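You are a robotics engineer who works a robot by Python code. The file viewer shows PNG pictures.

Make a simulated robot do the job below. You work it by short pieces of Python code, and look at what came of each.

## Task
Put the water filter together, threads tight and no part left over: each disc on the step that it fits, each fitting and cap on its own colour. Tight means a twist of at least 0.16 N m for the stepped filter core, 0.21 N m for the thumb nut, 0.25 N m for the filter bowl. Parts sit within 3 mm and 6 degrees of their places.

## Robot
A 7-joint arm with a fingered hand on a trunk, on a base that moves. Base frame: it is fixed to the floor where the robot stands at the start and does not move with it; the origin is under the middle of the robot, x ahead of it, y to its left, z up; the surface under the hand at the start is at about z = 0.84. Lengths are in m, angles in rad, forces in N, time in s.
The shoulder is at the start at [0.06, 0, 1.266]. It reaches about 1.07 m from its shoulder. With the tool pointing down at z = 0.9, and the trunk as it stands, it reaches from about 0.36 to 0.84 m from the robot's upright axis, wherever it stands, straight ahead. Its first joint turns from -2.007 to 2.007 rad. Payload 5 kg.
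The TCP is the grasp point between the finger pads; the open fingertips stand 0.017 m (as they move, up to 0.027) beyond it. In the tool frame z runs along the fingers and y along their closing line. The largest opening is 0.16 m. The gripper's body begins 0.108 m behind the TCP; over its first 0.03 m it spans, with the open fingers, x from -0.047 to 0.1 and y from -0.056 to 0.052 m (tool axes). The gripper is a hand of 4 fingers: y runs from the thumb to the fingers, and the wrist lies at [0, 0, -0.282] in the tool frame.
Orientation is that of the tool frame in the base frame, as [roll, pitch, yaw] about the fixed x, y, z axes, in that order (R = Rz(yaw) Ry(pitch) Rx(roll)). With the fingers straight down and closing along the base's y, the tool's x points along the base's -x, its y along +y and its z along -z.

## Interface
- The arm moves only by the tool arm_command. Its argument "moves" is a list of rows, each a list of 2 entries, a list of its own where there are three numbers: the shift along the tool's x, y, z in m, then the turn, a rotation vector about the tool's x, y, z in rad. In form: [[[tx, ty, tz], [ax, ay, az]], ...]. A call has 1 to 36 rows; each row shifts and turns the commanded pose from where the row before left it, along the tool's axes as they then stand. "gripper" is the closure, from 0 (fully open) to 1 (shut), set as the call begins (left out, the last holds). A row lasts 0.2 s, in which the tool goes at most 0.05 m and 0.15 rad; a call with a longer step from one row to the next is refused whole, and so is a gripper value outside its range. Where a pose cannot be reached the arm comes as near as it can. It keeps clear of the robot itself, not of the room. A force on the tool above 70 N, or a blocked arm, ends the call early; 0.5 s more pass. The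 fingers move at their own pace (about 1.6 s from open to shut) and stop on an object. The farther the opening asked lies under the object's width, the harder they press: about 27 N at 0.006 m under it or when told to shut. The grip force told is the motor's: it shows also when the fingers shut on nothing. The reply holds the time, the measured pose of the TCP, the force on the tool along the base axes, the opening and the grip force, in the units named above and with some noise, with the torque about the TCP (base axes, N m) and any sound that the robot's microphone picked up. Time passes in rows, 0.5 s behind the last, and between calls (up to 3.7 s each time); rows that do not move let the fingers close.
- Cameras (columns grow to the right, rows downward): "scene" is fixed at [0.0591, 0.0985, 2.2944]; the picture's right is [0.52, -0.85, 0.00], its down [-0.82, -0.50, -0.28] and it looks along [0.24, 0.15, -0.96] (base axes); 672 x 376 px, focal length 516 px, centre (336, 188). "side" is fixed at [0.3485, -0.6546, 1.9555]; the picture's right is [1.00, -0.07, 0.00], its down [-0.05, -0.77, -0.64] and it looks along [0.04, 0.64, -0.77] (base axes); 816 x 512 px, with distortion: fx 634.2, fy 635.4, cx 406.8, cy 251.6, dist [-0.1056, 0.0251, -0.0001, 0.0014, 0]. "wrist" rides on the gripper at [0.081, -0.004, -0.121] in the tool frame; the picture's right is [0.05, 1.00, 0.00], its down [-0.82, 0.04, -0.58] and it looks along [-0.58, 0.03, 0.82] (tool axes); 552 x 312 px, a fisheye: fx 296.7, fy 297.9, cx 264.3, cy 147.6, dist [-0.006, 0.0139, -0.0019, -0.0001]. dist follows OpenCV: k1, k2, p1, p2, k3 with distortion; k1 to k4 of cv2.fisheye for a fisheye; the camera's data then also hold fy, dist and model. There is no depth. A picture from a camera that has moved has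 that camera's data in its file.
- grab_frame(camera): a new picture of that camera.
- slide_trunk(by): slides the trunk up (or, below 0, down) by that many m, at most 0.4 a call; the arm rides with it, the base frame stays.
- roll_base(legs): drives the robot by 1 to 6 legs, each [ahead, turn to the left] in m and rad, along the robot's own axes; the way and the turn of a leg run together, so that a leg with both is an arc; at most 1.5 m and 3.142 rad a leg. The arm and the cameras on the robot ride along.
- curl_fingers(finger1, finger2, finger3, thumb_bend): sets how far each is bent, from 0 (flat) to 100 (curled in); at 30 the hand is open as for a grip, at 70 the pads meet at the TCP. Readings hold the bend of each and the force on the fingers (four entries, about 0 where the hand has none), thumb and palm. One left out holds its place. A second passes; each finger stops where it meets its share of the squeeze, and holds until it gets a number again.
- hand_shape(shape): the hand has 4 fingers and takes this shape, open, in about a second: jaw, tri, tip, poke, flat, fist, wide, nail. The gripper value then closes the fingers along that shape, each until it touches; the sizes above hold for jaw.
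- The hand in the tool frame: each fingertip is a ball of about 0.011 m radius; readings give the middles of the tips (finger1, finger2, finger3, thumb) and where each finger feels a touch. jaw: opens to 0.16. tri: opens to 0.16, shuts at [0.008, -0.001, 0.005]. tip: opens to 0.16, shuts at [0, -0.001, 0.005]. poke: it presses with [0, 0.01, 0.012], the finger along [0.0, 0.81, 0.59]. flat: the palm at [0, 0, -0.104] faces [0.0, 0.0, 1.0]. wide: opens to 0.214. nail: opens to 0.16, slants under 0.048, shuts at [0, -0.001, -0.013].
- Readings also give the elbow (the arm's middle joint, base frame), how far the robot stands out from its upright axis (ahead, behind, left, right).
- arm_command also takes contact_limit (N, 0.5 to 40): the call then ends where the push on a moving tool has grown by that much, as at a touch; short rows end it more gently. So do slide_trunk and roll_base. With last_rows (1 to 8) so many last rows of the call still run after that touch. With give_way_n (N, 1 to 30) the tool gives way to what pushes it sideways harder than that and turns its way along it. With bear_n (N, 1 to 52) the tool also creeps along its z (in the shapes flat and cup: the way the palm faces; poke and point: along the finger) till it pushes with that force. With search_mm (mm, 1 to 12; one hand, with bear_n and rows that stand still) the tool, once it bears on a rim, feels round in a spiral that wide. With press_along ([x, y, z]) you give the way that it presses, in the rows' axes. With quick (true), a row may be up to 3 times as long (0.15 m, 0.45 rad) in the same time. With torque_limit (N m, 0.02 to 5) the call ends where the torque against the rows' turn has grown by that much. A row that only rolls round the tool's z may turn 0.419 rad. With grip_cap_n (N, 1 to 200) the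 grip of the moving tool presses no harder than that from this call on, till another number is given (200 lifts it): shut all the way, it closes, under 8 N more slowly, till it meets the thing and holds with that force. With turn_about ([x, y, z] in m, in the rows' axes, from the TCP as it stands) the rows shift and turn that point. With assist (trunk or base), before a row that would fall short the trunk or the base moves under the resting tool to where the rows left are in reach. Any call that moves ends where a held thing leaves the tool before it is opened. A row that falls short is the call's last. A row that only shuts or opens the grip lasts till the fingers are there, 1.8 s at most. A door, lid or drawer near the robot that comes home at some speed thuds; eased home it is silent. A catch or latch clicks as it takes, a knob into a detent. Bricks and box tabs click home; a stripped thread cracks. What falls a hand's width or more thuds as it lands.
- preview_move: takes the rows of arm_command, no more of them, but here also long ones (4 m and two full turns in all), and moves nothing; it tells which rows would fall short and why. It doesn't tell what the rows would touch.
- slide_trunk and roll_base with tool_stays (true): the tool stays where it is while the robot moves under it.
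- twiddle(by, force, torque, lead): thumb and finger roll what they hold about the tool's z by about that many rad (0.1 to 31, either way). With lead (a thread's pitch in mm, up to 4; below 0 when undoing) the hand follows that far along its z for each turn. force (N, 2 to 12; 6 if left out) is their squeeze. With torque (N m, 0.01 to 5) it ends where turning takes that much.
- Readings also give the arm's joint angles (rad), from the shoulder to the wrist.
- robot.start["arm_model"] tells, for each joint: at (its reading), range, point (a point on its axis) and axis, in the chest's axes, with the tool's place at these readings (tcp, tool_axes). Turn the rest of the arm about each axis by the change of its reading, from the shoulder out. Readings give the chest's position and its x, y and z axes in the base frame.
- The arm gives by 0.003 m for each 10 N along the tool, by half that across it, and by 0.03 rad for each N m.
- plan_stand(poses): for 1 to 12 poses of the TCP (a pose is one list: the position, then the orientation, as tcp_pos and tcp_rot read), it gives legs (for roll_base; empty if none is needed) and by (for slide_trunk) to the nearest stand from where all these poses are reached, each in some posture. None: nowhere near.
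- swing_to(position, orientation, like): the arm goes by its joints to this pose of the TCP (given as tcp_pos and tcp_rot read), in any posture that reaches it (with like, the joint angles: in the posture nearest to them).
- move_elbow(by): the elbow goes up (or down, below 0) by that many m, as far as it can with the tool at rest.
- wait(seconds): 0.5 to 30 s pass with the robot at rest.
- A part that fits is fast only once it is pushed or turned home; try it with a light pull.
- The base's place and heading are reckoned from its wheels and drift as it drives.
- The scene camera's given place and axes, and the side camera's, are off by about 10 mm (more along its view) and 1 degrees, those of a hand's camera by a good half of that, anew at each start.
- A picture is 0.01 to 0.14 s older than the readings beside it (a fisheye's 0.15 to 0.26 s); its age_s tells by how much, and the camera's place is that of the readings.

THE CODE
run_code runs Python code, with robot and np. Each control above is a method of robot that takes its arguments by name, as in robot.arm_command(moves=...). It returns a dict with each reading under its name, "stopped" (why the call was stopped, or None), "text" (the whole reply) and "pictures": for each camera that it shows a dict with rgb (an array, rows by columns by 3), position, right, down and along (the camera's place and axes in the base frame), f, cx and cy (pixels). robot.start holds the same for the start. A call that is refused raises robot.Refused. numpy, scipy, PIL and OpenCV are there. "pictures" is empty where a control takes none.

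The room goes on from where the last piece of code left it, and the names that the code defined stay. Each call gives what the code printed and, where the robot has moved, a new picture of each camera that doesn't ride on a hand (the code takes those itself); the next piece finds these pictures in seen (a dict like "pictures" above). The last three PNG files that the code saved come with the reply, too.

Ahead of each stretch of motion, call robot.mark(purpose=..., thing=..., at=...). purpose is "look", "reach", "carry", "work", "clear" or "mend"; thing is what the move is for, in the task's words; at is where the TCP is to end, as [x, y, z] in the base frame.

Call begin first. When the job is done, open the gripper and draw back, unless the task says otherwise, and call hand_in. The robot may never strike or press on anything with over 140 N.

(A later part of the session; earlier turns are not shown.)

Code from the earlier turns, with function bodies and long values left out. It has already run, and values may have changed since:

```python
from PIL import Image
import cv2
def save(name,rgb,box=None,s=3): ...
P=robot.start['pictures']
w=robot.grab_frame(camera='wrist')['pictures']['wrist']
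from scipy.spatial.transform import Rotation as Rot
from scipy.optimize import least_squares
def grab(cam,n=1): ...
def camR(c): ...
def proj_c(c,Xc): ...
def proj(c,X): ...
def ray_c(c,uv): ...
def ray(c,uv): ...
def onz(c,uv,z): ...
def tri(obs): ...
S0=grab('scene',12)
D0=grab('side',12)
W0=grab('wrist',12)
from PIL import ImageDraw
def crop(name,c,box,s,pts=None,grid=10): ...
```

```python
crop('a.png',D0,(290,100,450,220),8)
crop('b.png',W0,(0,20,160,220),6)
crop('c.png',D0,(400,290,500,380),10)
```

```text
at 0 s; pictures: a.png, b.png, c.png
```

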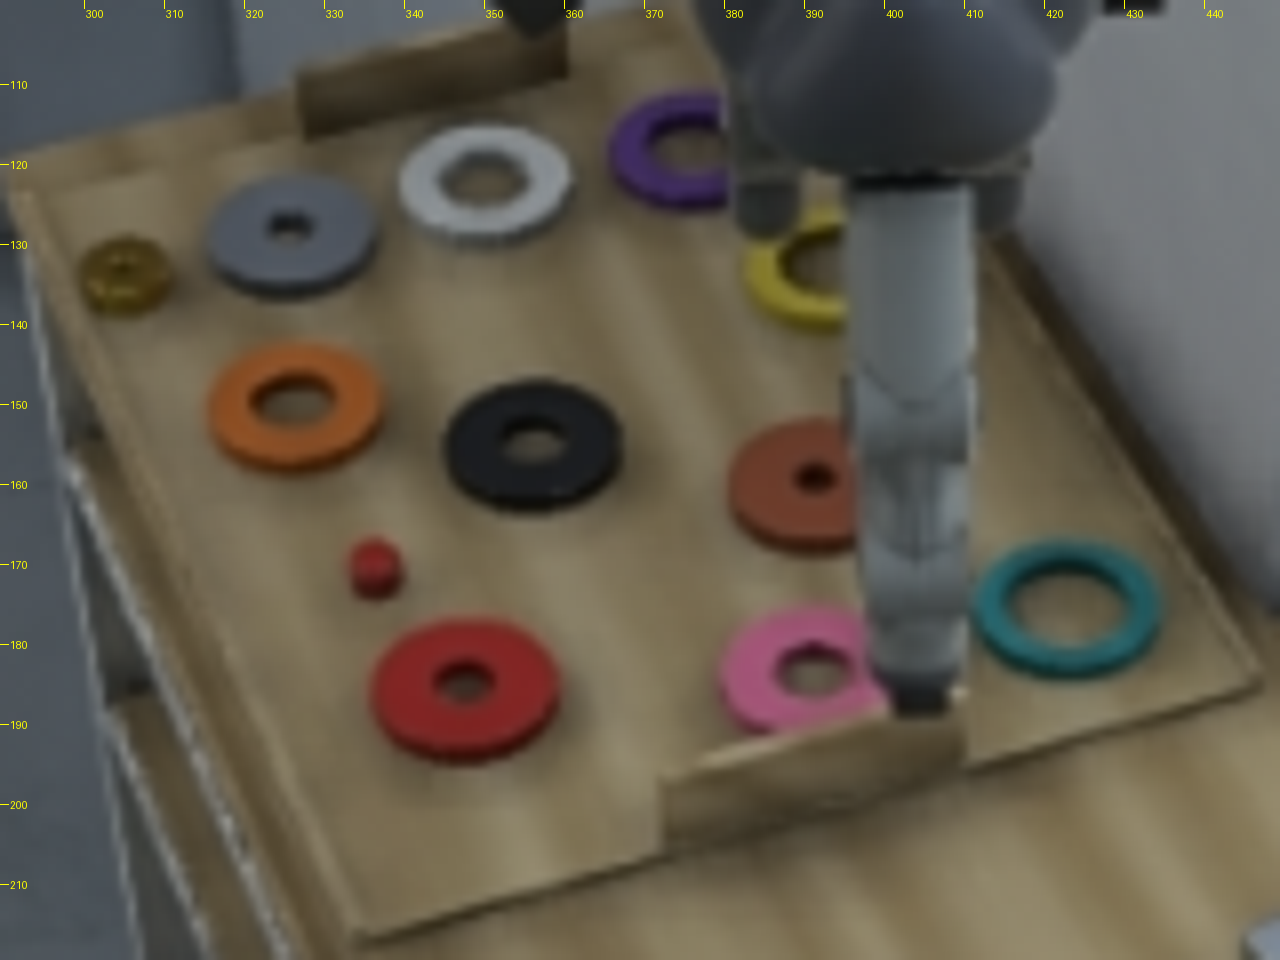

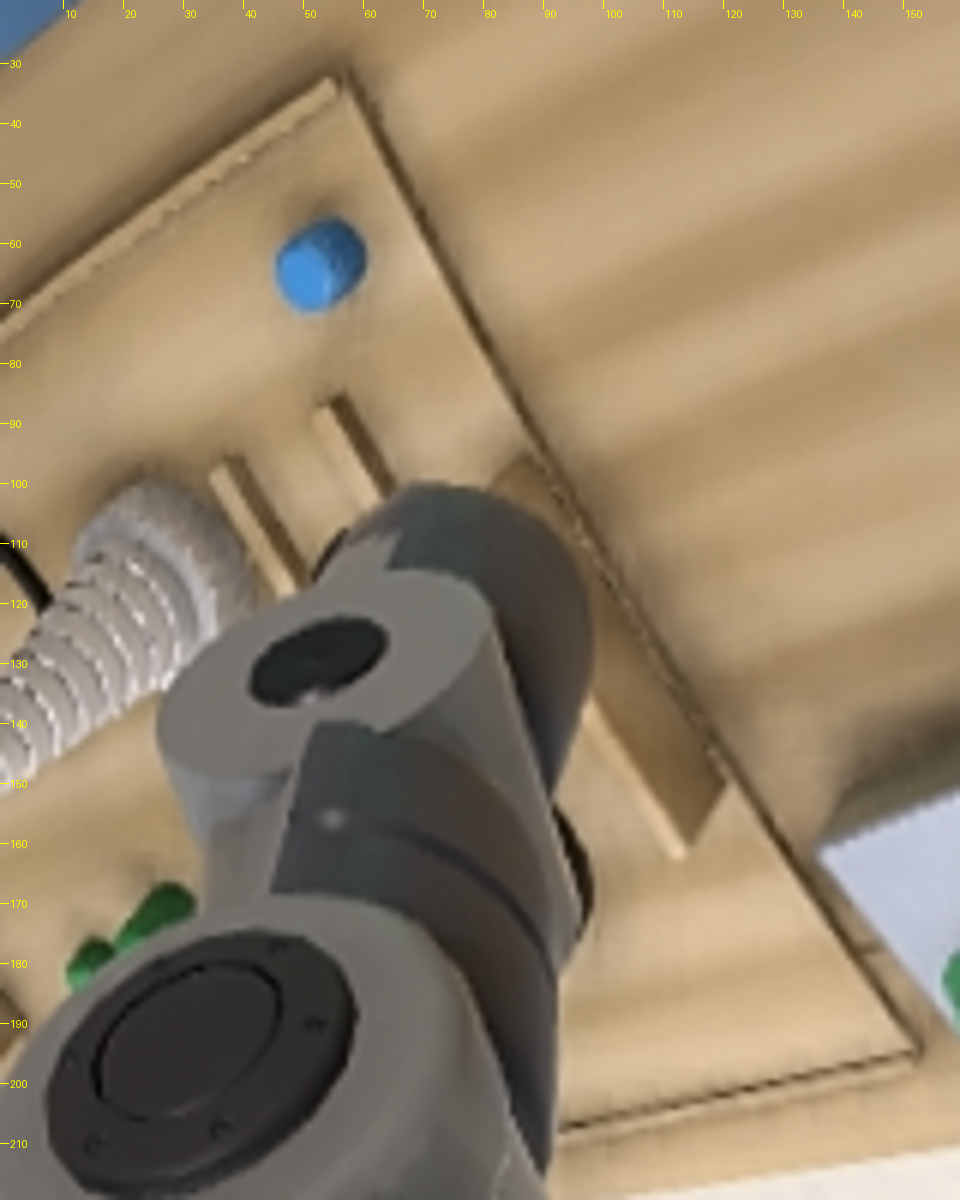

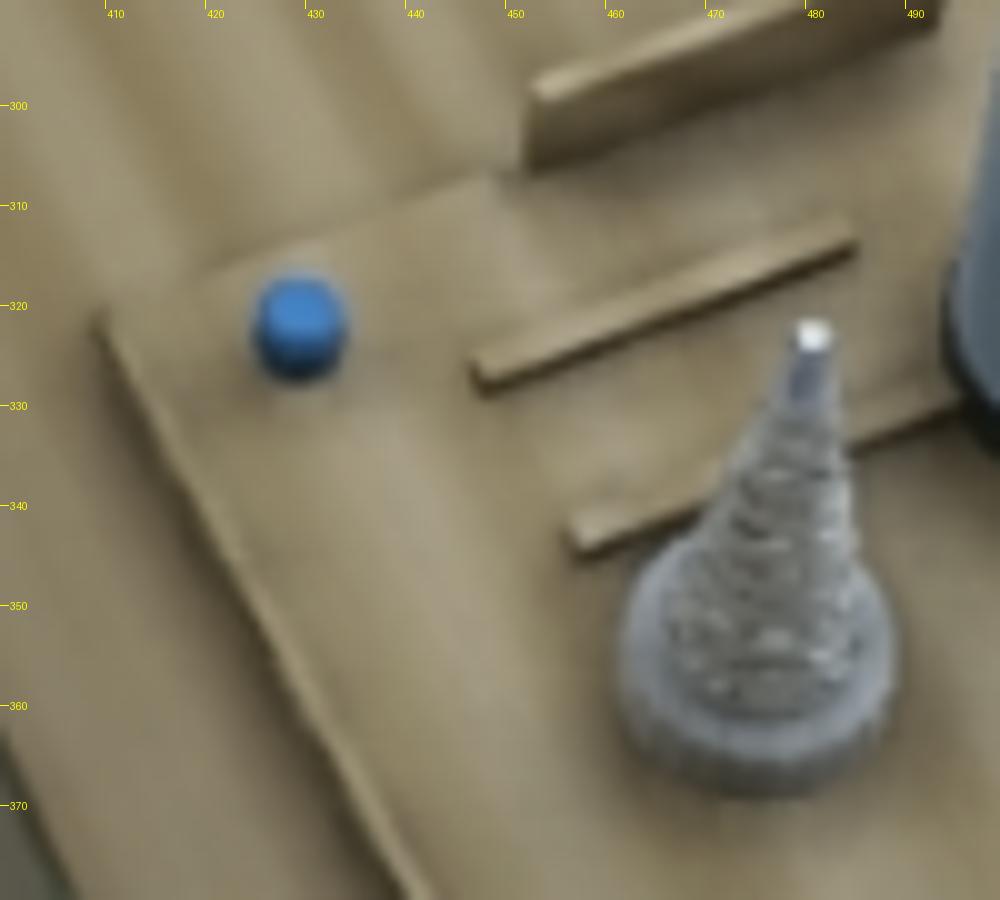

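```python
obsD=dict(A=(445.0,216.7),B=(482.8,200.2),C=(532.1,255.2),Dn=(492.9,274.0),stud=(488.3,229.9),bsp=(469.1,209.5),gsp=(508,254),
 rpin=(523.25,280.5),core=(480.6,323.0),oring=(491.1,401.9),gcap=(560,400.9),gfit=(543.75,371.5),bfit=(532.6,350.5),bcap=(429.5,320.5),
 gray=(325.9,128.1),white=(350.1,121.75),orange=(326.25,149.6),black=(356.1,154.4),red=(347.6,184.75),brown=(391.4,159.25),pink=(391.1,183.1),teal=(423,174.9),rcap=(336.4,169.25),nut=(305.1,132.6))
obsS=dict(C=(410.6,121.75),Dn=(408.4,155.25),gsp=(403.1,136),stud=(376.9,132.9),rpin=(459.4,153.4),core=(465.4,197.25),oring=(489.1,220.4),gcap=(514.5,184.75),gfit=(496.9,180.75),bfit=(479.75,175.75),
 purple=(205.2,126.05),yellow=(231.6,125.05),white=(195.05,147.4),gray=(187.9,169.2),orange=(213.3,183.3),black=(235.05,166.05),brown=(259.3,145.5),pink=(283.2,161.5),red=(262.4,191.2),rcap=(241.2,189.6),nut=(181.8,187.6))
obsW=dict(A=(261.1,111.6),B=(290.6,174.4),C=(175.2,209.9),Dn=(135.2,161.4),stud=(208.9,176.4),bsp=(262.6,156.4),gsp=(163.9,189.9),pink=(379.7,23.2),brown=(441.3,39.7),teal=(385.3,88),yellow=(496.2,62),purple=(532.2,43.3),bcap=(50,65.8))
def adj(c,d):
    c=dict(c);R=camR(c);R2=R@Rot.from_rotvec(d[3:]).as_matrix()
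    c['position']=c['position']+R@d[:3];c['right'],c['down'],c['along']=R2.T;return c
names=sorted(set(obsD)|set(obsS)|set(obsW))
discs=['teal','yellow','purple','white','orange','pink','black','red','gray','brown']
X0=np.array([tri([(c,o[n]) for c,o in((D0,obsD),(S0,obsS),(W0,obsW)) if n in o])[0] for n in names])
def res(p):
    X=dict(zip(names,p[18:].reshape(-1,3)));r=[]
    for i,(c,o,sp,sr) in enumerate(((D0,obsD,.008,.012),(S0,obsS,.008,.012),(W0,obsW,.004,.007))):
        d=p[6*i:6*i+6];cc=adj(c,d)
        r+=list(((proj(cc,[X[n] for n in o])-np.array(list(o.values())))/.35).ravel())
        r+=list(d[:3]/sp)+list(d[3:]/sr)
    z=np.array([X[n][2] for n in discs]);r+=list((z-z.mean())/.0002)
    z=np.array([X[n][2] for n in('A','B','C','Dn')]);r+=list((z-z.mean())/.0002)
    r+=[(X['bsp'][2]-X['gsp'][2])/.0005,(X['bcap'][2]-X['gcap'][2])/.001,(X['bfit'][2]-X['gfit'][2])/.001]
    return np.array(r)
sol=least_squares(res,np.r_[np.zeros(18),X0.ravel()])
print(np.sqrt(np.mean(sol.fun**2)));print(sol.x[:18].reshape(3,6))
XB=dict(zip(names,sol.x[18:].reshape(-1,3)))
for n in names:print(n,XB[n])
dD,dS,dW=sol.x[:18].reshape(3,6)
cov=np.linalg.inv(sol.jac.T@sol.jac);print(np.sqrt(np.diag(cov))[:30])
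```

```text
0.3464592062512084
[[-0.0071 -0.0107  0.0083  0.0058  0.0023 -0.0022]
 [-0.0014  0.0045 -0.0116 -0.0106 -0.0055 -0.0005]
 [-0.003   0.0011  0.004   0.0031  0.0081  0.0001]]
A [0.4996 0.3591 0.8867]
B [0.5948 0.405  0.8868]
C [0.6795 0.2307 0.8867]
Dn [0.5847 0.1839 0.8868]
bcap [0.4384 0.0768 0.8819]
bfit [ 0.6295 -0.0197  0.9036]
black [0.2964 0.5987 0.8772]
brown [0.3861 0.5742 0.8772]
bsp [0.5553 0.3639 0.901 ]
core [ 0.5215 -0.0071  0.9906]
gcap [ 0.6664 -0.1186  0.8817]
gfit [ 0.6418 -0.0671  0.9038]
gray [0.2169 0.7103 0.8772]
gsp [0.6228 0.2255 0.901 ]
nut [0.1624 0.6911 0.8807]
orange [0.22   0.6225 0.8772]
oring [ 0.5394 -0.1054  0.8695]
pink [0.3811 0.4867 0.8772]
purple [0.3535 0.7458 0.8772]
rcap [0.2466 0.5423 0.8804]
red [0.2745 0.4884 0.8772]
rpin [0.6095 0.0639 1.0179]
stud [0.5893 0.2946 0.9047]
teal [0.4606 0.5117 0.8772]
white [0.2822 0.7323 0.8773]
yellow [0.397  0.6802 0.8772]
[0.0055 0.0058 0.0061 0.0037 0.004  0.005  0.0065 0.0063 0.0059 0.0048 0.0046 0.0048 0.0037 0.0037 0.0038 0.0052 0.0041 0.0045 0.0042 0.0041 0.005  0.0045
 0.0043 0.005  0.0046 0.0042 0.005  0.0043 0.0041 0.005 ]
at 0 s; pictures: none, as the robot has not moved
```

```python
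Dc=adj(D0,dD);Sc=adj(S0,dS);Wc=adj(W0,dW)
crop('a.png',S0,(130,0,370,150),5.5)
crop('b.png',D0,(270,0,540,220),5)
def rpy(yaw): return [np.pi,0,yaw]
poses=[list(XB[n]+[0,0,0.012])+[np.pi,0,np.pi] for n in ['purple','yellow','white','gray','nut','gcap','oring','stud']]
poses+=[list(XB['stud'][:2])+[1.2,np.pi,0,np.pi]]
print(robot.plan_stand(poses=[[float(a) for a in p] for p in poses]))
```

```text
{'stopped': None, 'text': 'legs: [[0.0, -1.571], [-0.075, 0.0], [0.0, 1.833]]\nby: 0.0', 'legs': [[0.0, -1.571], [-0.075, 0.0], [0.0, 1.833]], 'by': 0.0, 'pictures': {}}
at 0 s; pictures: scene, side, a.png, b.png
```

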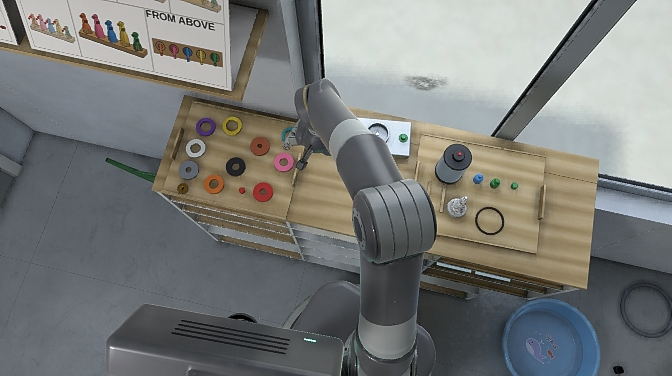

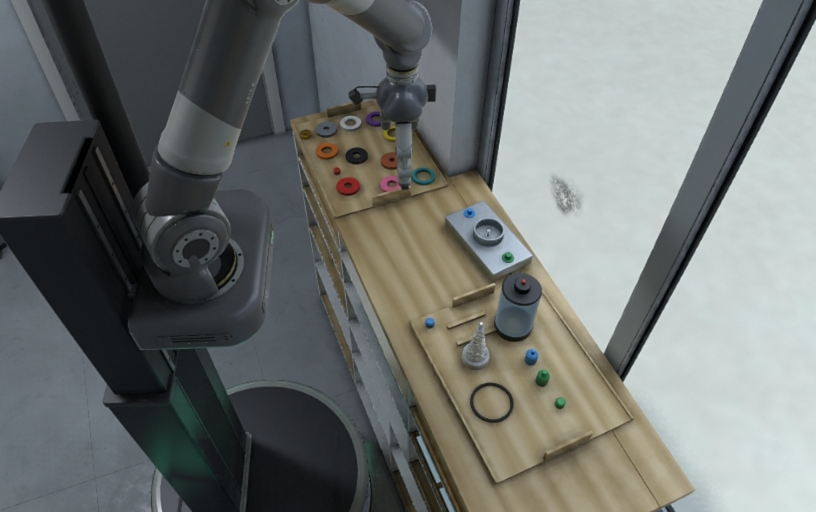

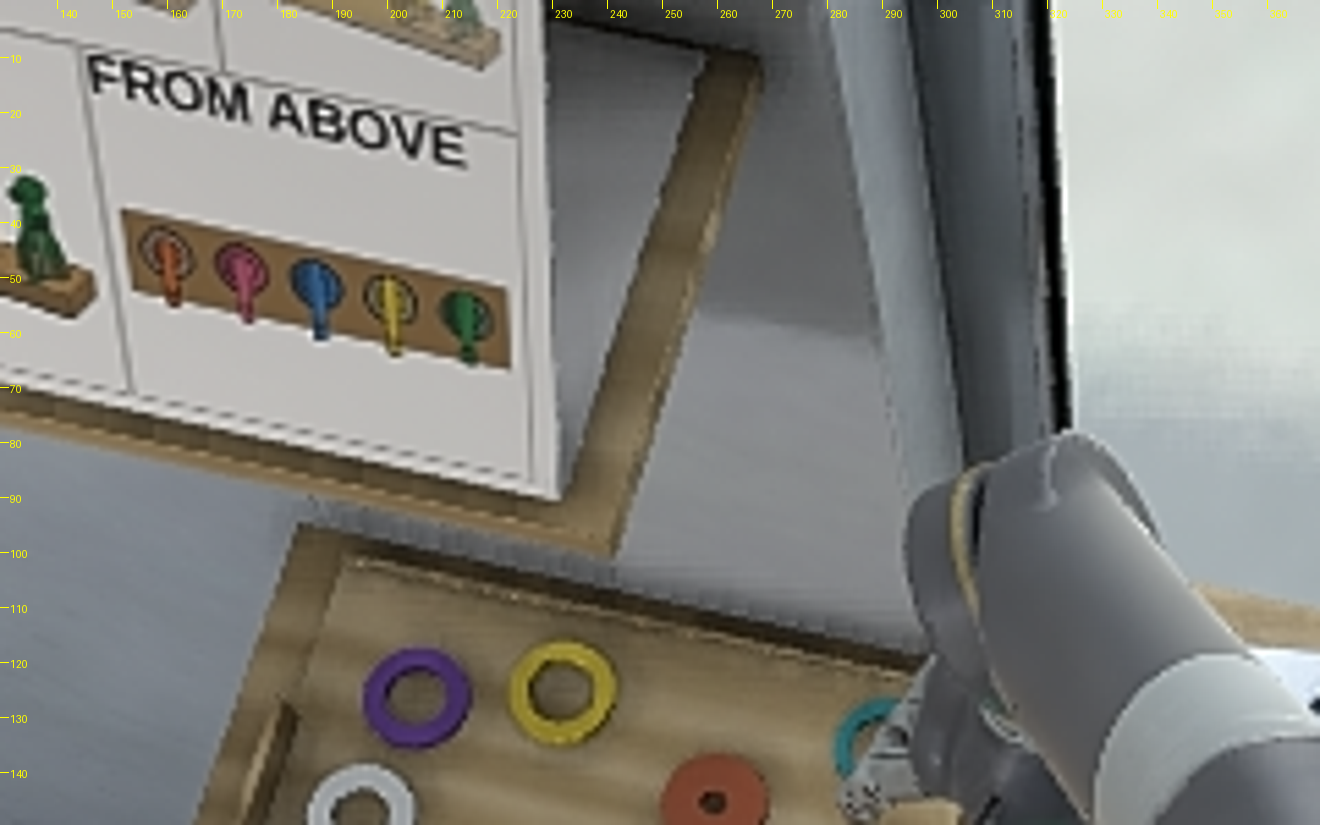

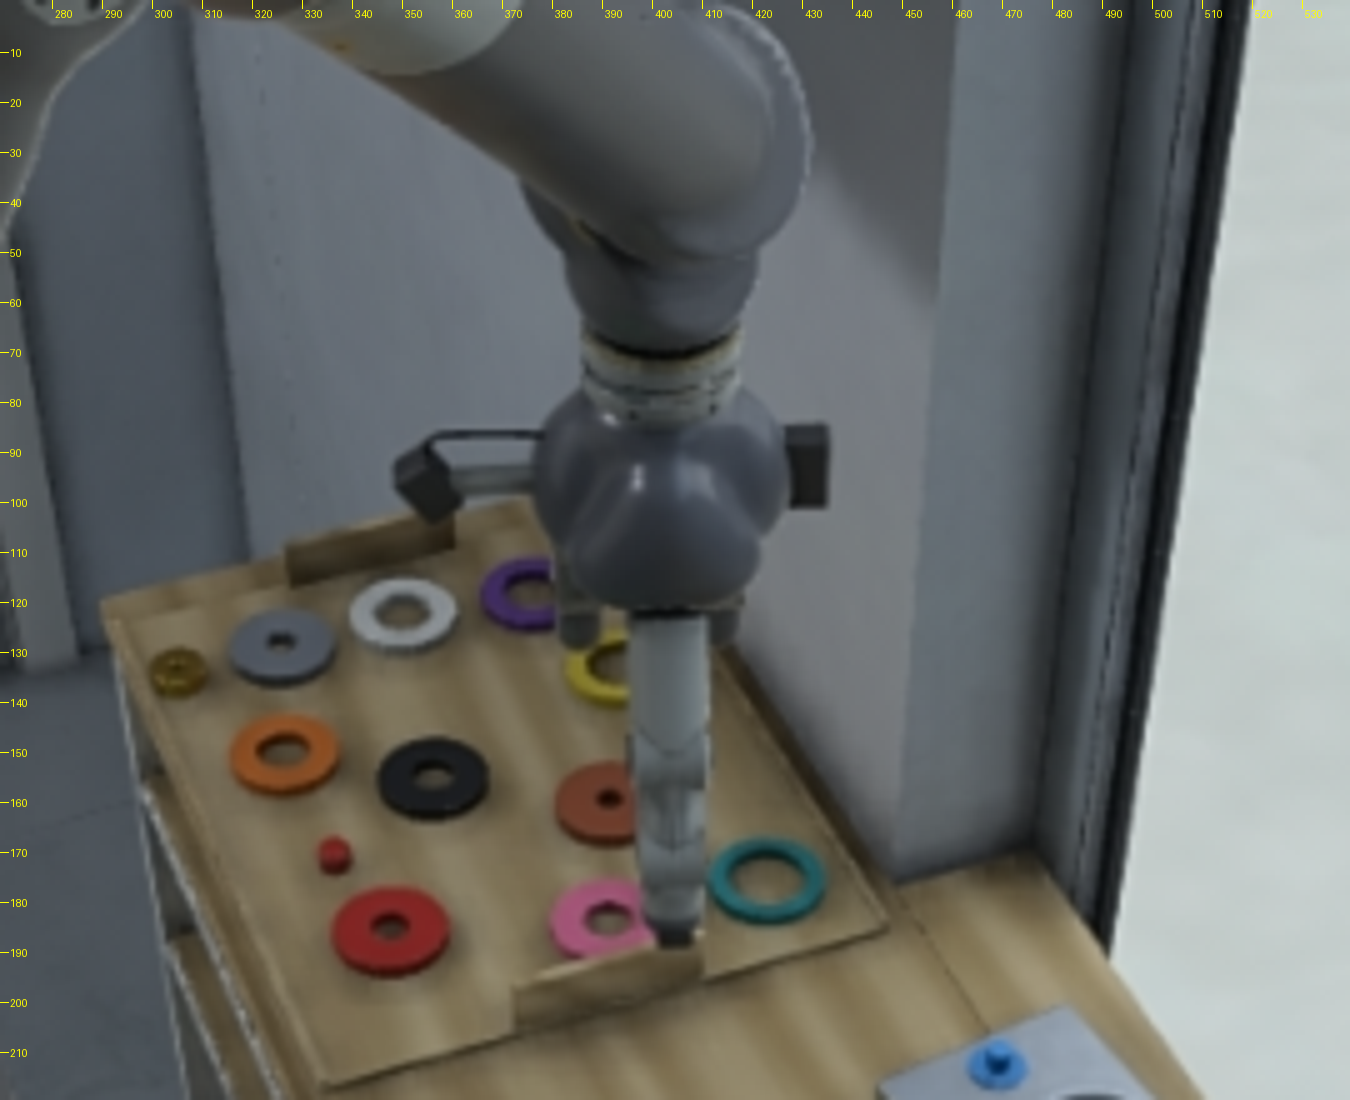

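```python
zt=0.864
w1=onz(Dc,(449,177),zt);w2=onz(Sc,(183.7,94.5),zt);w3=onz(Sc,(295,118),zt)
print('wall',w1,w2,w3)
wd=(w2-w1)[:2];wd/=np.linalg.norm(wd);wn=np.array([wd[1],-wd[0]]);print(wd,wn,np.degrees(np.arctan2(wn[1],wn[0])),w1[:2]@wn,w3[:2]@wn)
for n in discs+['nut','rcap','stud','bsp','gsp']: print(n,'to wall',round((w1[:2]-XB[n][:2])@wn,3),'along',round((XB[n][:2]-w1[:2])@wd,3))
d=ray(Sc,(268,10))[0];t=((w1[:2]-Sc['position'][:2])@wn)/(d[:2]@wn);sh=Sc['position']+t*d;print('shelf back',sh)
sf=onz(Sc,(241,100),sh[2]);print('shelf front',sf,(w1[:2]-sf[:2])@wn,(sf[:2]-w1[:2])@wd)
print('table front',onz(Sc,(153,189),zt),onz(Sc,(589,288),zt),onz(Sc,(599,159),zt))
def Rof(rot): return Rot.from_euler('xyz',rot).as_matrix()
def Rdown(psi): # psi = 0: tool x along -x base
    return Rot.from_euler('z',psi).as_matrix()@np.diag([-1.,1,-1])
cur_p=np.array(robot.start['tcp_pos']);cur_R=Rof(robot.start['tcp_rot'])
def rows_between(p0,R0,p1,R1):
    return [[list(map(float,R0.T@(p1-p0))),list(map(float,Rot.from_matrix(R0.T@R1).as_rotvec()))]]
for n in ['purple','yellow','white','gray','nut','gcap']:
    r=robot.preview_move(moves=rows_between(cur_p,cur_R,XB[n]+[0,0,.012],Rdown(0.42)))
    print(n,r['text'])
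```

```text
wall [0.5271 0.514  0.864 ] [0.4066 0.8685 0.864 ] [0.5186 0.5355 0.864 ]
[-0.322   0.9468] [0.9468 0.322 ] 18.781339954158703 0.6645322246988298 0.6634096125138254
teal to wall 0.064 along 0.019
yellow to wall 0.07 along 0.199
purple to wall 0.09 along 0.275
white to wall 0.162 along 0.286
orange to wall 0.256 along 0.202
pink to wall 0.147 along 0.021
black to wall 0.191 along 0.155
red to wall 0.247 along 0.057
gray to wall 0.231 along 0.286
brown to wall 0.114 along 0.102
nut to wall 0.288 along 0.285
rcap to wall 0.256 along 0.117
stud to wall 0.012 along -0.228
bsp to wall 0.022 along -0.151
gsp to wall 0.002 along -0.304
shelf back [0.5159 0.547  1.3978]
shelf front [0.3231 0.4813 1.3978] 0.20371875773923268 0.03472960411858357
table front [0.1165 0.767  0.864 ] [ 0.5147 -0.4252  0.864 ] [ 0.8743 -0.2975  0.864 ]
purple would fall short: row 1 (row 1: the arm is stretched; short by 0.028 m and 0.017 rad; no clear posture reaches the last pose from here; it does with the tool turned by [0.471, 0.209, 0.0] rad about the base axes; with assist the robot looks for a place from which the rows are in reach)
fingertips at the last pose, as now bent (base frame): [[0.29, 0.816, 0.882], [0.317, 0.828, 0.882], [0.345, 0.84, 0.882], [0.392, 0.662, 0.885]]
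yellow every row is in reach
fingertips at the last pose, as now bent (base frame): [[0.334, 0.75, 0.882], [0.361, 0.763, 0.882], [0.388, 0.775, 0.882], [0.435, 0.597, 0.885]]
white every row is in reach
fingertips at the last pose, as now bent (base frame): [[0.219, 0.802, 0.882], [0.246, 0.815, 0.882], [0.273, 0.827, 0.882], [0.32, 0.649, 0.885]]
gray every row is in reach
fingertips at the last pose, as now bent (base frame): [[0.153, 0.78, 0.882], [0.181, 0.793, 0.882], [0.208, 0.805, 0.882], [0.255, 0.626, 0.885]]
nut every row is in reach
fingertips at the last pose, as now bent (base frame): [[0.099, 0.761, 0.886], [0.126, 0.773, 0.886], [0.154, 0.786, 0.886], [0.201, 0.607, 0.888]]
gcap every row is in reach
fingertips at the last pose, as now bent (base frame): [[0.603, -0.048, 0.886], [0.631, -0.036, 0.886], [0.658, -0.024, 0.886], [0.705, -0.202, 0.888]]
at 0 s; pictures: scene, side
```

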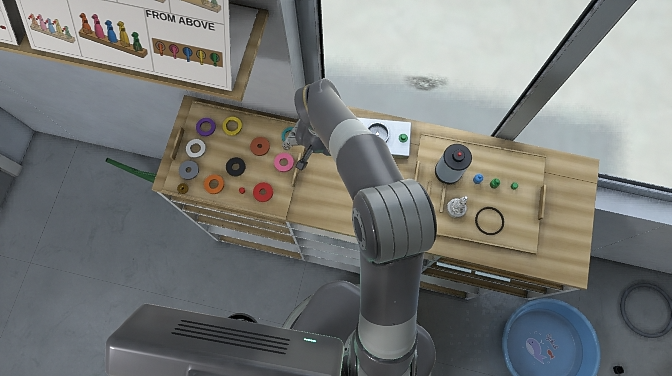

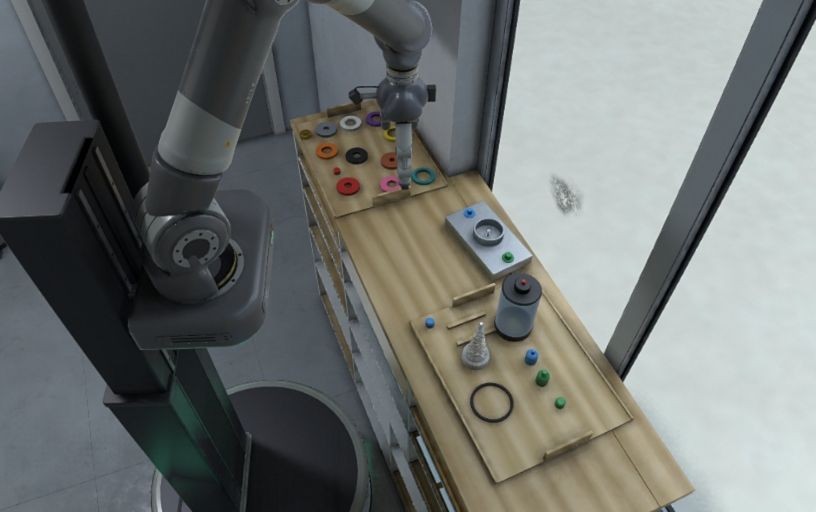

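```python
from scipy.ndimage import map_coordinates, gaussian_filter1d
def circ(C,r,th,N=None):
    if N is None: u=np.array([1.,0,0]);v=np.array([0,1.,0])
    else:
        u=np.cross([0,1.,0],N);u/=np.linalg.norm(u);v=np.cross(N,u)
    return np.array(C)+r*(np.cos(th)[:,None]*u+np.sin(th)[:,None]*v)
def sample(c,uv):
    im=c['f32'];return np.stack([map_coordinates(im[:,:,k],[uv[...,1],uv[...,0]],order=3 if False else 1,mode='nearest') for k in range(3)],-1)
def edges(c,C,r,w=2.5,th=None,mode='grad',n=72,N=None,minr=4,dirv=None):
    if th is None: th=np.linspace(0,2*np.pi,n,endpoint=False)
    p=proj(c,circ(C,r,th,N));t=proj(c,circ(C,r,th+1e-3,N))-p;nn=np.c_[t[:,1],-t[:,0]];nn/=np.linalg.norm(nn,axis=1)[:,None]
    o=proj(c,circ(C,r*1.01,th,N))-p;nn*=np.sign((nn*o).sum(1))[:,None]
    s=np.arange(-w-1.5,w+1.51,.1);uv=p[:,None]+s[None,:,None]*nn[:,None]
    I=gaussian_filter1d(sample(c,uv),5,axis=1)
    if mode=='grad': g=np.linalg.norm(np.gradient(I,axis=1),axis=2)*10
    elif mode=='dir': g=np.gradient(I@np.array(dirv,float),axis=1)*10
    elif mode=='dark': g=255-I.mean(2)
    elif mode=='bright': g=I.mean(2)
    g2=g[:,15:-15];k=g2.argmax(1);ok=(k>0)&(k<g2.shape[1]-1)&(g2.max(1)>minr)
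    H,W=c['f32'].shape[:2];ok&=(p[:,0]>2)&(p[:,0]<W-3)&(p[:,1]>2)&(p[:,1]<H-3)
    return (p+s[15:-15][k][:,None]*nn)[ok]
def cres(c,uv,C,r,N=None):
    if len(uv)==0: return np.zeros(0)
    Nn=np.array([0,0,1.]) if N is None else N
    def f(uv):
        d=ray(c,uv);t=((np.array(C)-c['position'])@Nn)/(d@Nn);return np.linalg.norm(c['position']+d*t[:,None]-C,axis=1)
    a=f(uv);gx=(f(uv+[.05,0])-a)/.05;gy=(f(uv+[0,.05])-a)/.05
    return (a-r)/np.hypot(gx,gy)
def fitc(cams,C,r,free='xyr',ws=(2.5,1.5,1.2),**kw):
    p=np.r_[C,r].astype(float);idx=['xyzr'.index(a) for a in free]
    for w in ws:
        E=[edges(c,p[:3],p[3],w,**kw) for c in cams]
        def f(q):
            pp=p.copy();pp[idx]=q;return np.concatenate([cres(c,e,pp[:3],pp[3],kw.get('N')) for c,e in zip(cams,E)])
        s=least_squares(f,p[idx],loss='cauchy',f_scale=.3,x_scale=1e-3);p[idx]=s.x
    return p,float(np.median(abs(s.fun))),E
print('oring',fitc([Dc,Sc],XB['oring'],.039,'xyzr',mode='dark')[:2])
p=fitc([Dc,Sc],XB['oring'],.039,'xyzr',mode='dark')[0]
print(' outer',fitc([Dc],p[:3],p[3]+.003,'r',mode='dir',dirv=[1,1,1])[:2],' inner',fitc([Dc],p[:3],p[3]-.003,'r',mode='dir',dirv=[-1,-1,-1])[:2])
print('neck',fitc([Dc,Wc],XB['stud']+[0,0,.002],.033,'xyzr',mode='bright')[:2])
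for n in discs:
    o=fitc([Sc],XB[n],.028,'xyr')[0]
    h0=dict(zip(discs,np.linspace(.0195,.006,10)))[n]
    h=fitc([Sc],XB[n],h0,'xyr')
    print(n,o,h[0],round(h[1],2))
print('smudge',tri([(Dc,(566,194)),(Sc,(425,83))]))
for nm,uv in dict(reveal=(476,170),mull1=(606,363),mull2=(622,379),backedge=(530,251),backedge2=(693,490)).items():
    X=onz(Dc,uv,zt);print(nm,X,X[:2]@wn)
print([robot.grab_frame(camera='wrist')['pictures']['wrist']['position'] for i in range(4)])
```

```text
oring (array([ 0.5396, -0.1057,  0.8691,  0.0379]), 0.09880861886984806)
 outer (array([ 0.5396, -0.1057,  0.8691,  0.0411]), 0.19788759966259)  inner (array([ 0.5396, -0.1057,  0.8691,  0.0347]), 0.2070583516403437)
neck (array([0.5894, 0.2951, 0.9113, 0.0329]), 0.2102228830001889)
teal [0.4604 0.5103 0.8772 0.0299] [0.4562 0.5116 0.8772 0.0177] 0.29
yellow [0.3966 0.6801 0.8772 0.0284] [0.3966 0.6805 0.8772 0.0185] 0.1
purple [0.3524 0.7443 0.8772 0.0299] [0.3531 0.7467 0.8772 0.0174] 0.16
white [0.2818 0.7316 0.8773 0.0285] [0.2816 0.7316 0.8773 0.0155] 0.1
orange [0.2193 0.6226 0.8772 0.0282] [0.2205 0.6224 0.8772 0.0146] 0.1
pink [0.3812 0.4863 0.8772 0.0279] [0.3808 0.4866 0.8772 0.0129] 0.11
black [0.2958 0.5977 0.8772 0.0291] [0.2955 0.5978 0.8772 0.0102] 0.19
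red [0.2736 0.487  0.8772 0.0294] [0.2744 0.4892 0.8772 0.01  ] 0.1
gray [0.2167 0.7101 0.8772 0.0279] [0.2169 0.7099 0.8772 0.0085] 0.1
brown [0.3856 0.5724 0.8772 0.0302] [0.386  0.5742 0.8772 0.007 ] 0.1
smudge (array([0.7186, 0.2349, 1.0672]), [array([-1.3,  0.6]), array([ 0.4, -1. ])])
reveal [0.5983 0.5355 0.864 ] 0.7388699523139669
mull1 [ 0.7815 -0.0357  0.864 ] 0.7283902706499334
mull2 [ 0.8039 -0.0733  0.864 ] 0.7375299298302566
backedge [0.684  0.2616 0.864 ] 0.7318329980600891
backedge2 [ 0.8719 -0.3004  0.864 ] 0.7287027796142085
[array([0.3282, 0.3544, 1.2019]), array([0.3282, 0.3544, 1.2019]), array([0.3282, 0.3544, 1.2019]), array([0.3282, 0.3544, 1.2019])]
at 0 s; pictures: none, as the robot has not moved
```

```python
from scipy.interpolate import PchipInterpolator, CubicSpline
LOG=[];last=dict(robot.start)
def upd(r,show=True):
    global last
    last=r;LOG.append({k:v for k,v in r.items() if k!='pictures'})
    if show:
        print('t',r['clock'],'stop:',r['stopped'],'| pos',np.array(r['tcp_pos']),'psi/tilt',np.round(angs(Rof(r['tcp_rot'])),3),'F',r['contact_force'],'M',r['moment'],'open',r['opening'],'grip',r['grasp_force'])
    return r
def Rt(psi,tilt=0.,roll=0.): # tilt>0: top of the hand leans to the camera side (tool +x)
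    return Rdown(psi)@Rot.from_euler('y',-tilt).as_matrix()@Rot.from_euler('x',roll).as_matrix()
def angs(R):
    a=Rot.from_matrix(R@np.diag([-1.,1,-1])).as_euler('ZYX');return np.array([a[0],-a[1],-a[2]])
def pose(r=None):
    r=r or last;return np.array(r['tcp_pos'],float),Rof(r['tcp_rot'])
def mkrows(poses,p0,R0):
    rows=[]
    for p,R in poses:
        rows.append([[float(a) for a in R0.T@(p-p0)],[float(a) for a in Rot.from_matrix(R0.T@R).as_rotvec()]]);p0,R0=p,R
    return rows
def plan(wps,p0,R0,v=.045,w=.135,vend=None,ease=True):
    # wps: (x,y,z,psi,tilt[,roll]); a smooth path through them, cut into rows
    a0=angs(R0);Q=[np.r_[p0,a0]]+[np.r_[q,np.zeros(6-len(q))] for q in wps];Q=np.array(Q,float)
    def ln(d): return np.maximum(np.linalg.norm(d[:,:3],axis=1)/v,np.linalg.norm(d[:,3:],axis=1)/w)
    s=np.r_[0,np.cumsum(ln(np.diff(Q,axis=0))+1e-6)]
    f=PchipInterpolator(s,Q,axis=0);u=np.linspace(0,s[-1],600);F=f(u);L=np.r_[0,np.cumsum(ln(np.diff(F,axis=0))+1e-9)]
    T=L[-1]
    if ease and T>1.2:
        n=int(np.ceil(T+1.0));st=np.ones(n);st[0]=.6;st[-1]=.4
        while T/st.sum()>1: n+=1;st=np.ones(n);st[0]=.6;st[-1]=.4
    else:
        n=max(1,int(np.ceil(T)));st=np.ones(n)
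    t=np.cumsum(st)/st.sum()*T;G=f(np.interp(t,L,u))
    return [(g[:3],Rt(*g[3:])) for g in G]
def go(wps,v=.045,w=.135,still=0,show=True,start=None,**kw):
    p0,R0=start or pose();ps=plan(wps,p0,R0,v,w);rows=mkrows(ps,p0,R0)+[[[0,0,0],[0,0,0]]]*still
    return upd(robot.arm_command(moves=rows,**kw),show)
def prev(wps,v=.045,w=.135):
    p0,R0=pose();rows=mkrows(plan(wps,p0,R0,v,w),p0,R0);print(len(rows),robot.preview_move(moves=rows)['text'].split('\n')[0])
print(angs(Rt(.7,.2,.1)),Rt(0,.2)[:,2])
OR=np.array([.5396,-.1057,.8691])
prev([(.47,.22,1.07,.4,0),(.52,-.03,1.075,.95,0),(OR[0],OR[1],1.0,1.15,0),(OR[0],OR[1],.895,1.15,0)])
robot.mark(purpose='reach',thing='O-ring',at=[float(OR[0]),float(OR[1]),.893])
r=upd(robot.hand_shape(shape='tip'));print(r['text'])
```

```text
[0.7 0.2 0.1] [ 0.1987  0.     -0.9801]
15 every row is in reach
t 0.9 stop: None | pos [0.4093 0.3586 1.0807] psi/tilt [-0.001  0.001  0.001] F [-0.7, -0.8, 0.3] M [-0.02, 0.01, -0.01] open 0.16 grip 0.0
clock: 0.9
tcp_pos: [0.4093, 0.3586, 1.0807]
tcp_rot: [-3.141, 0.001, 3.141]
contact_force: [-0.7, -0.8, 0.3]
moment: [-0.02, 0.01, -0.01]
opening: 0.16
grasp_force: 0.0
shape: tip
bend: [4.0, 30.0, 4.0, 25.0]
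finger forces: [0.0, 0.0, 0.1, 0.0, 0.1, 0.0]
fingertips: [[0.0295, 0.1229, -0.0133], [-0.0005, 0.0897, 0.0069], [-0.0299, 0.1231, -0.0151], [-0.0001, -0.0932, 0.0045]]
joint angles: [-0.52, 0.428, 0.332, 1.925, -0.438, 0.953, -0.873]
elbow: [0.2211, 0.1073, 1.6037]
trunk travel left (down, up): [-0.875, 0.115]
robot x, y, heading: [-0.0012, 0.0051, 0.001]
stands out: [0.476, 0.302, 0.496, 0.345]
chest position: [0.0007, 0.0004, 1.2667]
chest axes: [[1.0, 0.0, -0.0001], [0.0, 1.0, -0.0002], [0.0001, 0.0002, 1.0]]
at 1 s; pictures: scene, side
```

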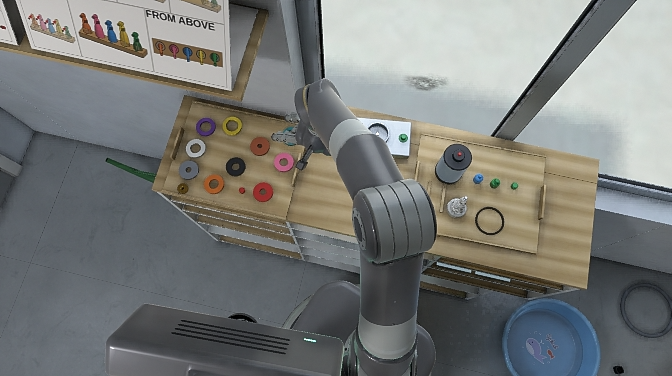

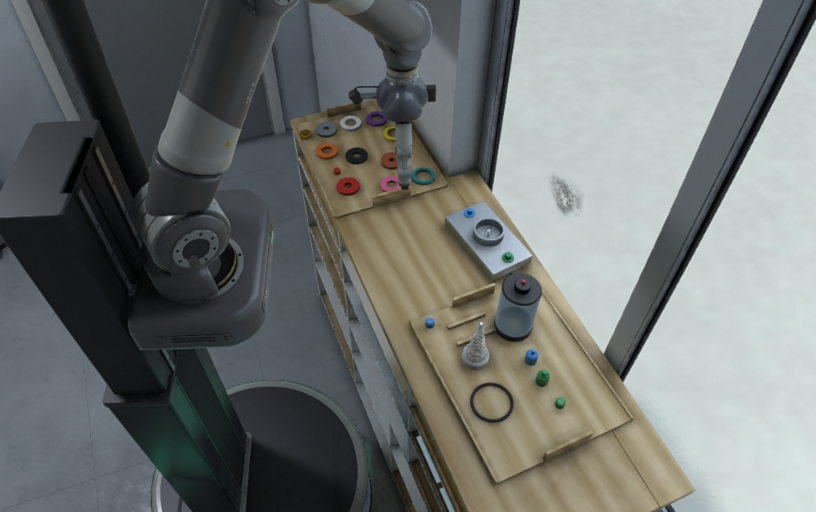

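```python
VW={}
def wshot(key,n=6):
    c=grab('wrist',n);c['tcp']=pose();c['tips']=np.array(last['fingertips']);VW[key]=c;return c
def gr(op): return float(np.clip(1-op/.16,0,1))
r=go([(.48,.24,1.05,.45,0)],gripper=gr(.10));print(r['fingertips'],r['joint angles'],r['elbow'])
c=wshot('v1');save('a.png',c['rgb'],None,2.5)
S1=grab('scene',8);D1=grab('side',8)
```

```text
t 2.4 stop: None | pos [0.4798 0.2403 1.0501] psi/tilt [ 0.454 -0.001 -0.002] F [0.5, 0.3, 0.5] M [0.02, 0.01, 0.0] open 0.0911 grip 0.1
[[0.0298, 0.1225, -0.0129], [-0.0001, 0.0494, 0.0061], [-0.0296, 0.1221, -0.012], [0.0005, -0.0622, 0.0048]] [-0.197, 0.454, 0.379, 1.997, -0.466, 0.857, -1.527] [0.2571, 0.0545, 1.6003]
at 2 s; pictures: scene, side, a.png
```

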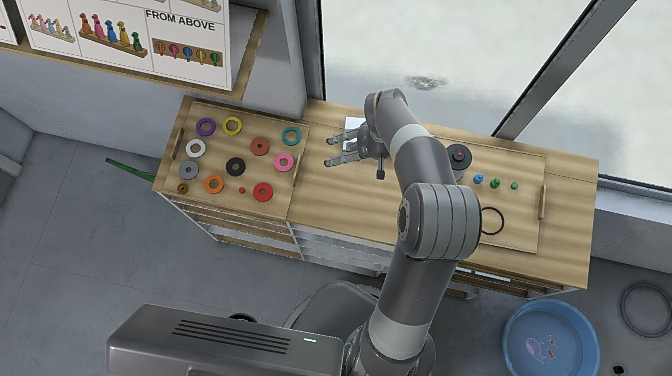

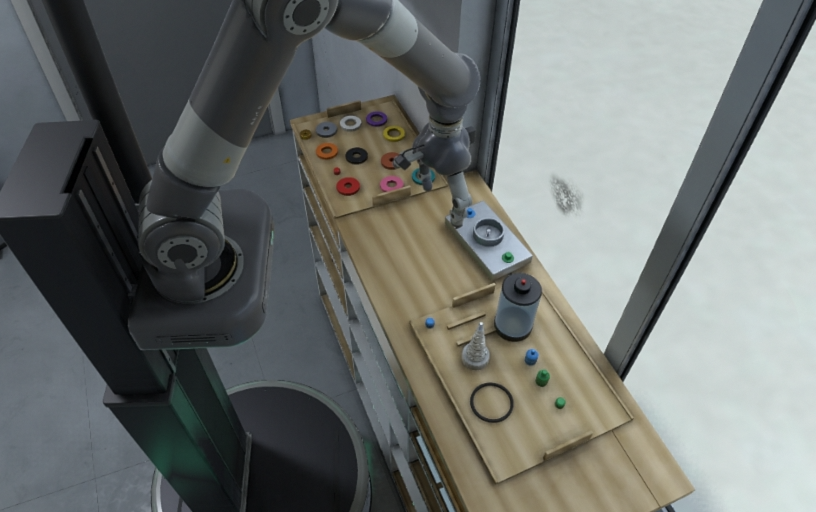

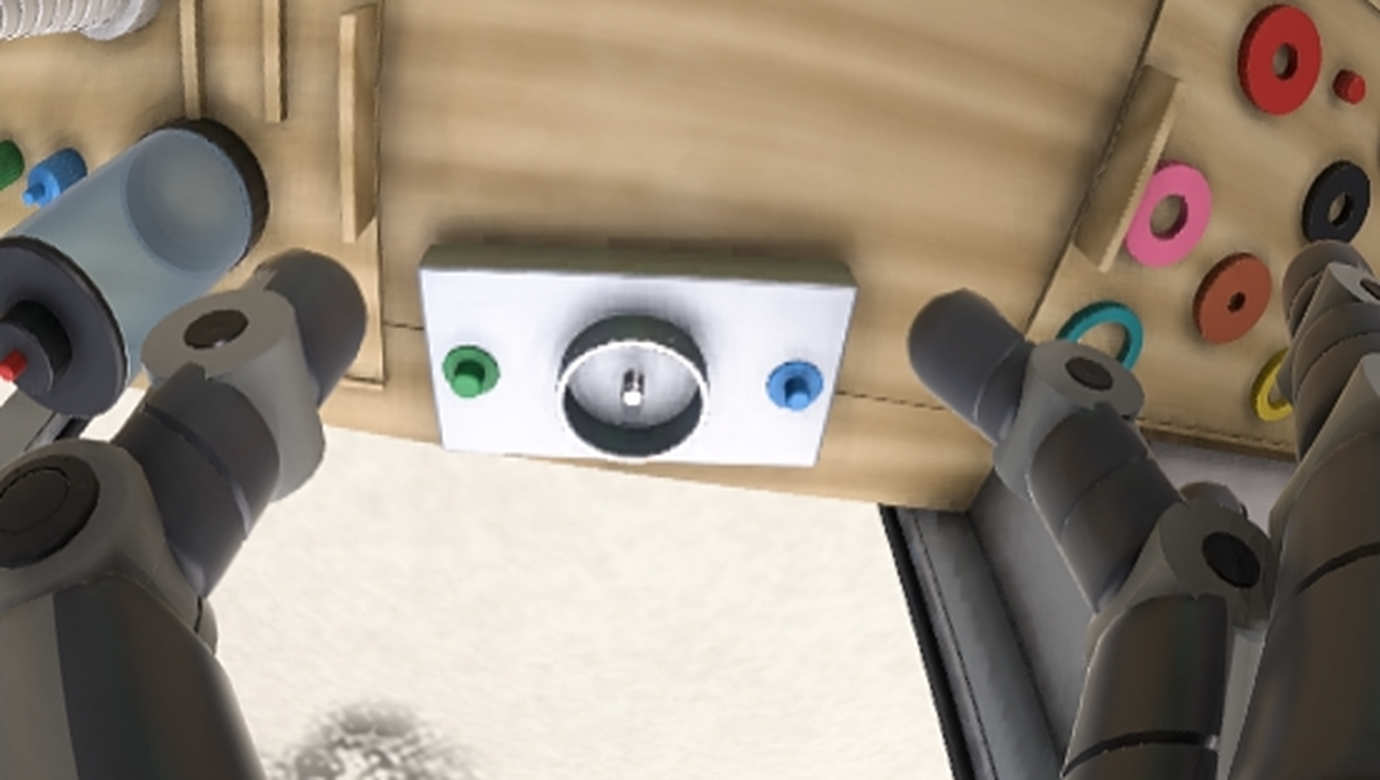

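```python
r=go([(.515,-.02,1.055,.95,0)]);print(r['fingertips'],r['joint angles'],r['elbow'])
c=wshot('v2');save('a.png',c['rgb'],None,2.5)
S2=grab('scene',8);D2=grab('side',8)
```

```text
t 4.3 stop: None | pos [ 0.5141 -0.0216  1.0551] psi/tilt [0.949 0.003 0.   ] F [0.5, -0.2, 0.1] M [0.01, -0.01, 0.03] open 0.0997 grip 0.1
[[0.0299, 0.1241, -0.0143], [0.0004, 0.0596, 0.0063], [-0.0293, 0.1243, -0.0152], [0.0001, -0.0631, 0.0055]] [0.421, 0.391, 0.426, 2.089, -0.454, 0.822, -2.573] [0.2311, -0.0603, 1.6108]
at 4 s; pictures: scene, side, a.png
```

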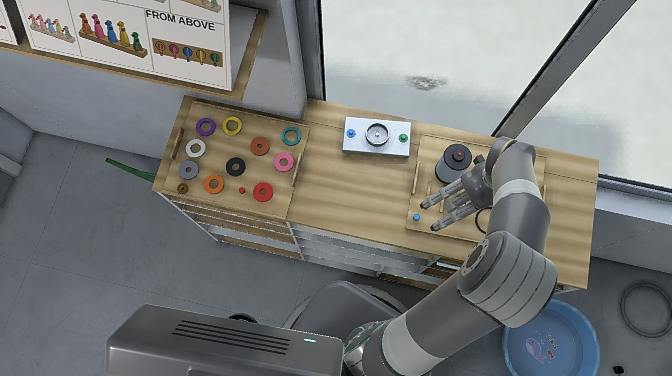

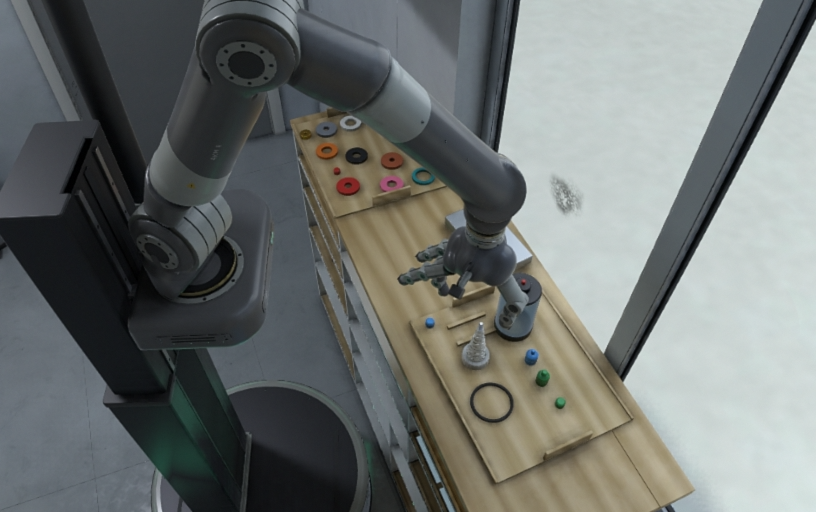

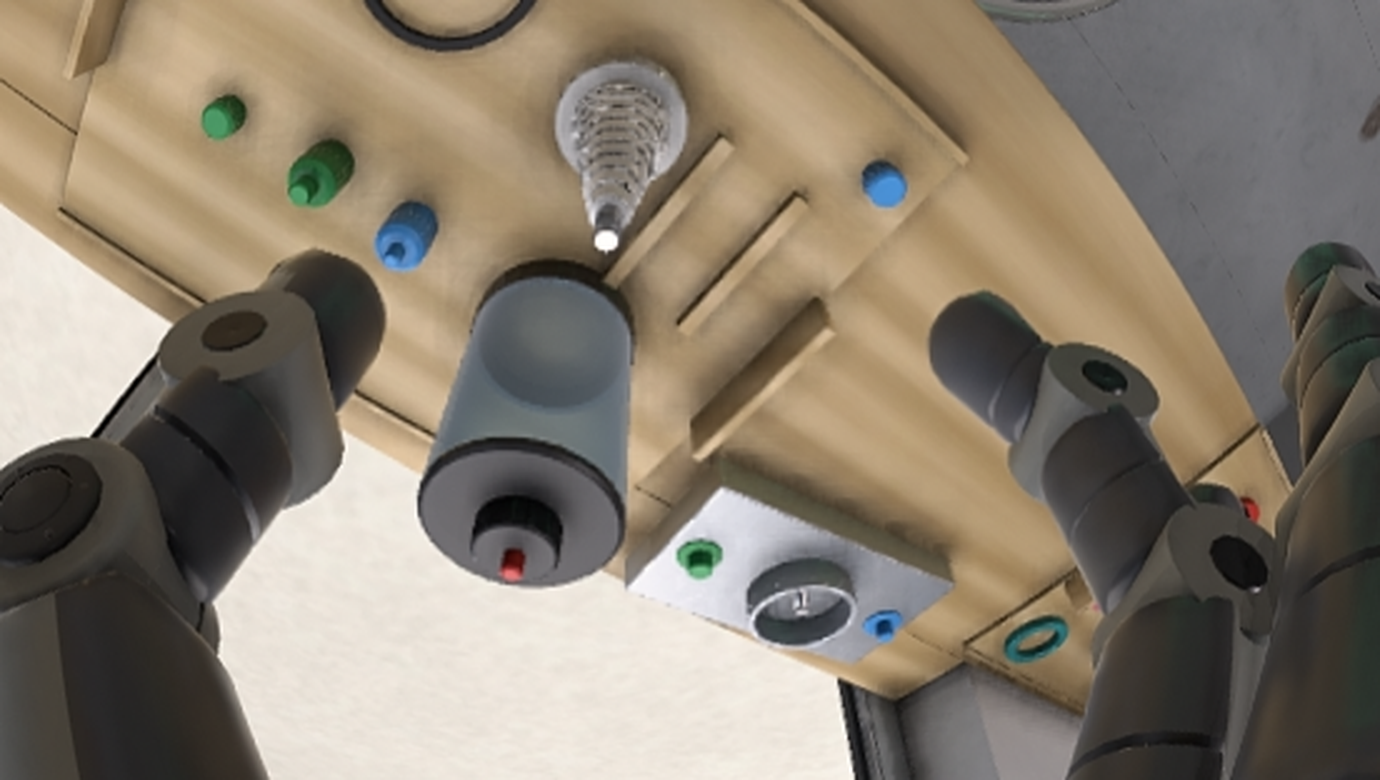

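```python
r=go([(.535,-.095,1.02,1.08,0),(OR[0],OR[1],.945,1.1,0)]);print(r['fingertips'],r['joint angles'],r['elbow'])
c=wshot('v3');save('a.png',c['rgb'],None,2.5)
crop('b.png',VW['v1'],(160,90,350,200),7)
crop('c.png',VW['v2'],(70,10,280,130),6.5)
```

```text
t 5.8 stop: None | pos [ 0.5411 -0.1043  0.9441] psi/tilt [ 1.092 -0.003  0.002] F [0.1, 0.4, 0.7] M [0.02, 0.02, 0.01] open 0.0997 grip 0.2
[[0.0297, 0.1248, -0.0153], [0.0004, 0.0596, 0.0063], [-0.0298, 0.1245, -0.0152], [0.0001, -0.0631, 0.0055]] [0.49, 0.679, 0.33, 1.981, -0.572, 0.632, -2.698] [0.3065, -0.1141, 1.5422]
at 6 s; pictures: scene, side, a.png, b.png, c.png
```

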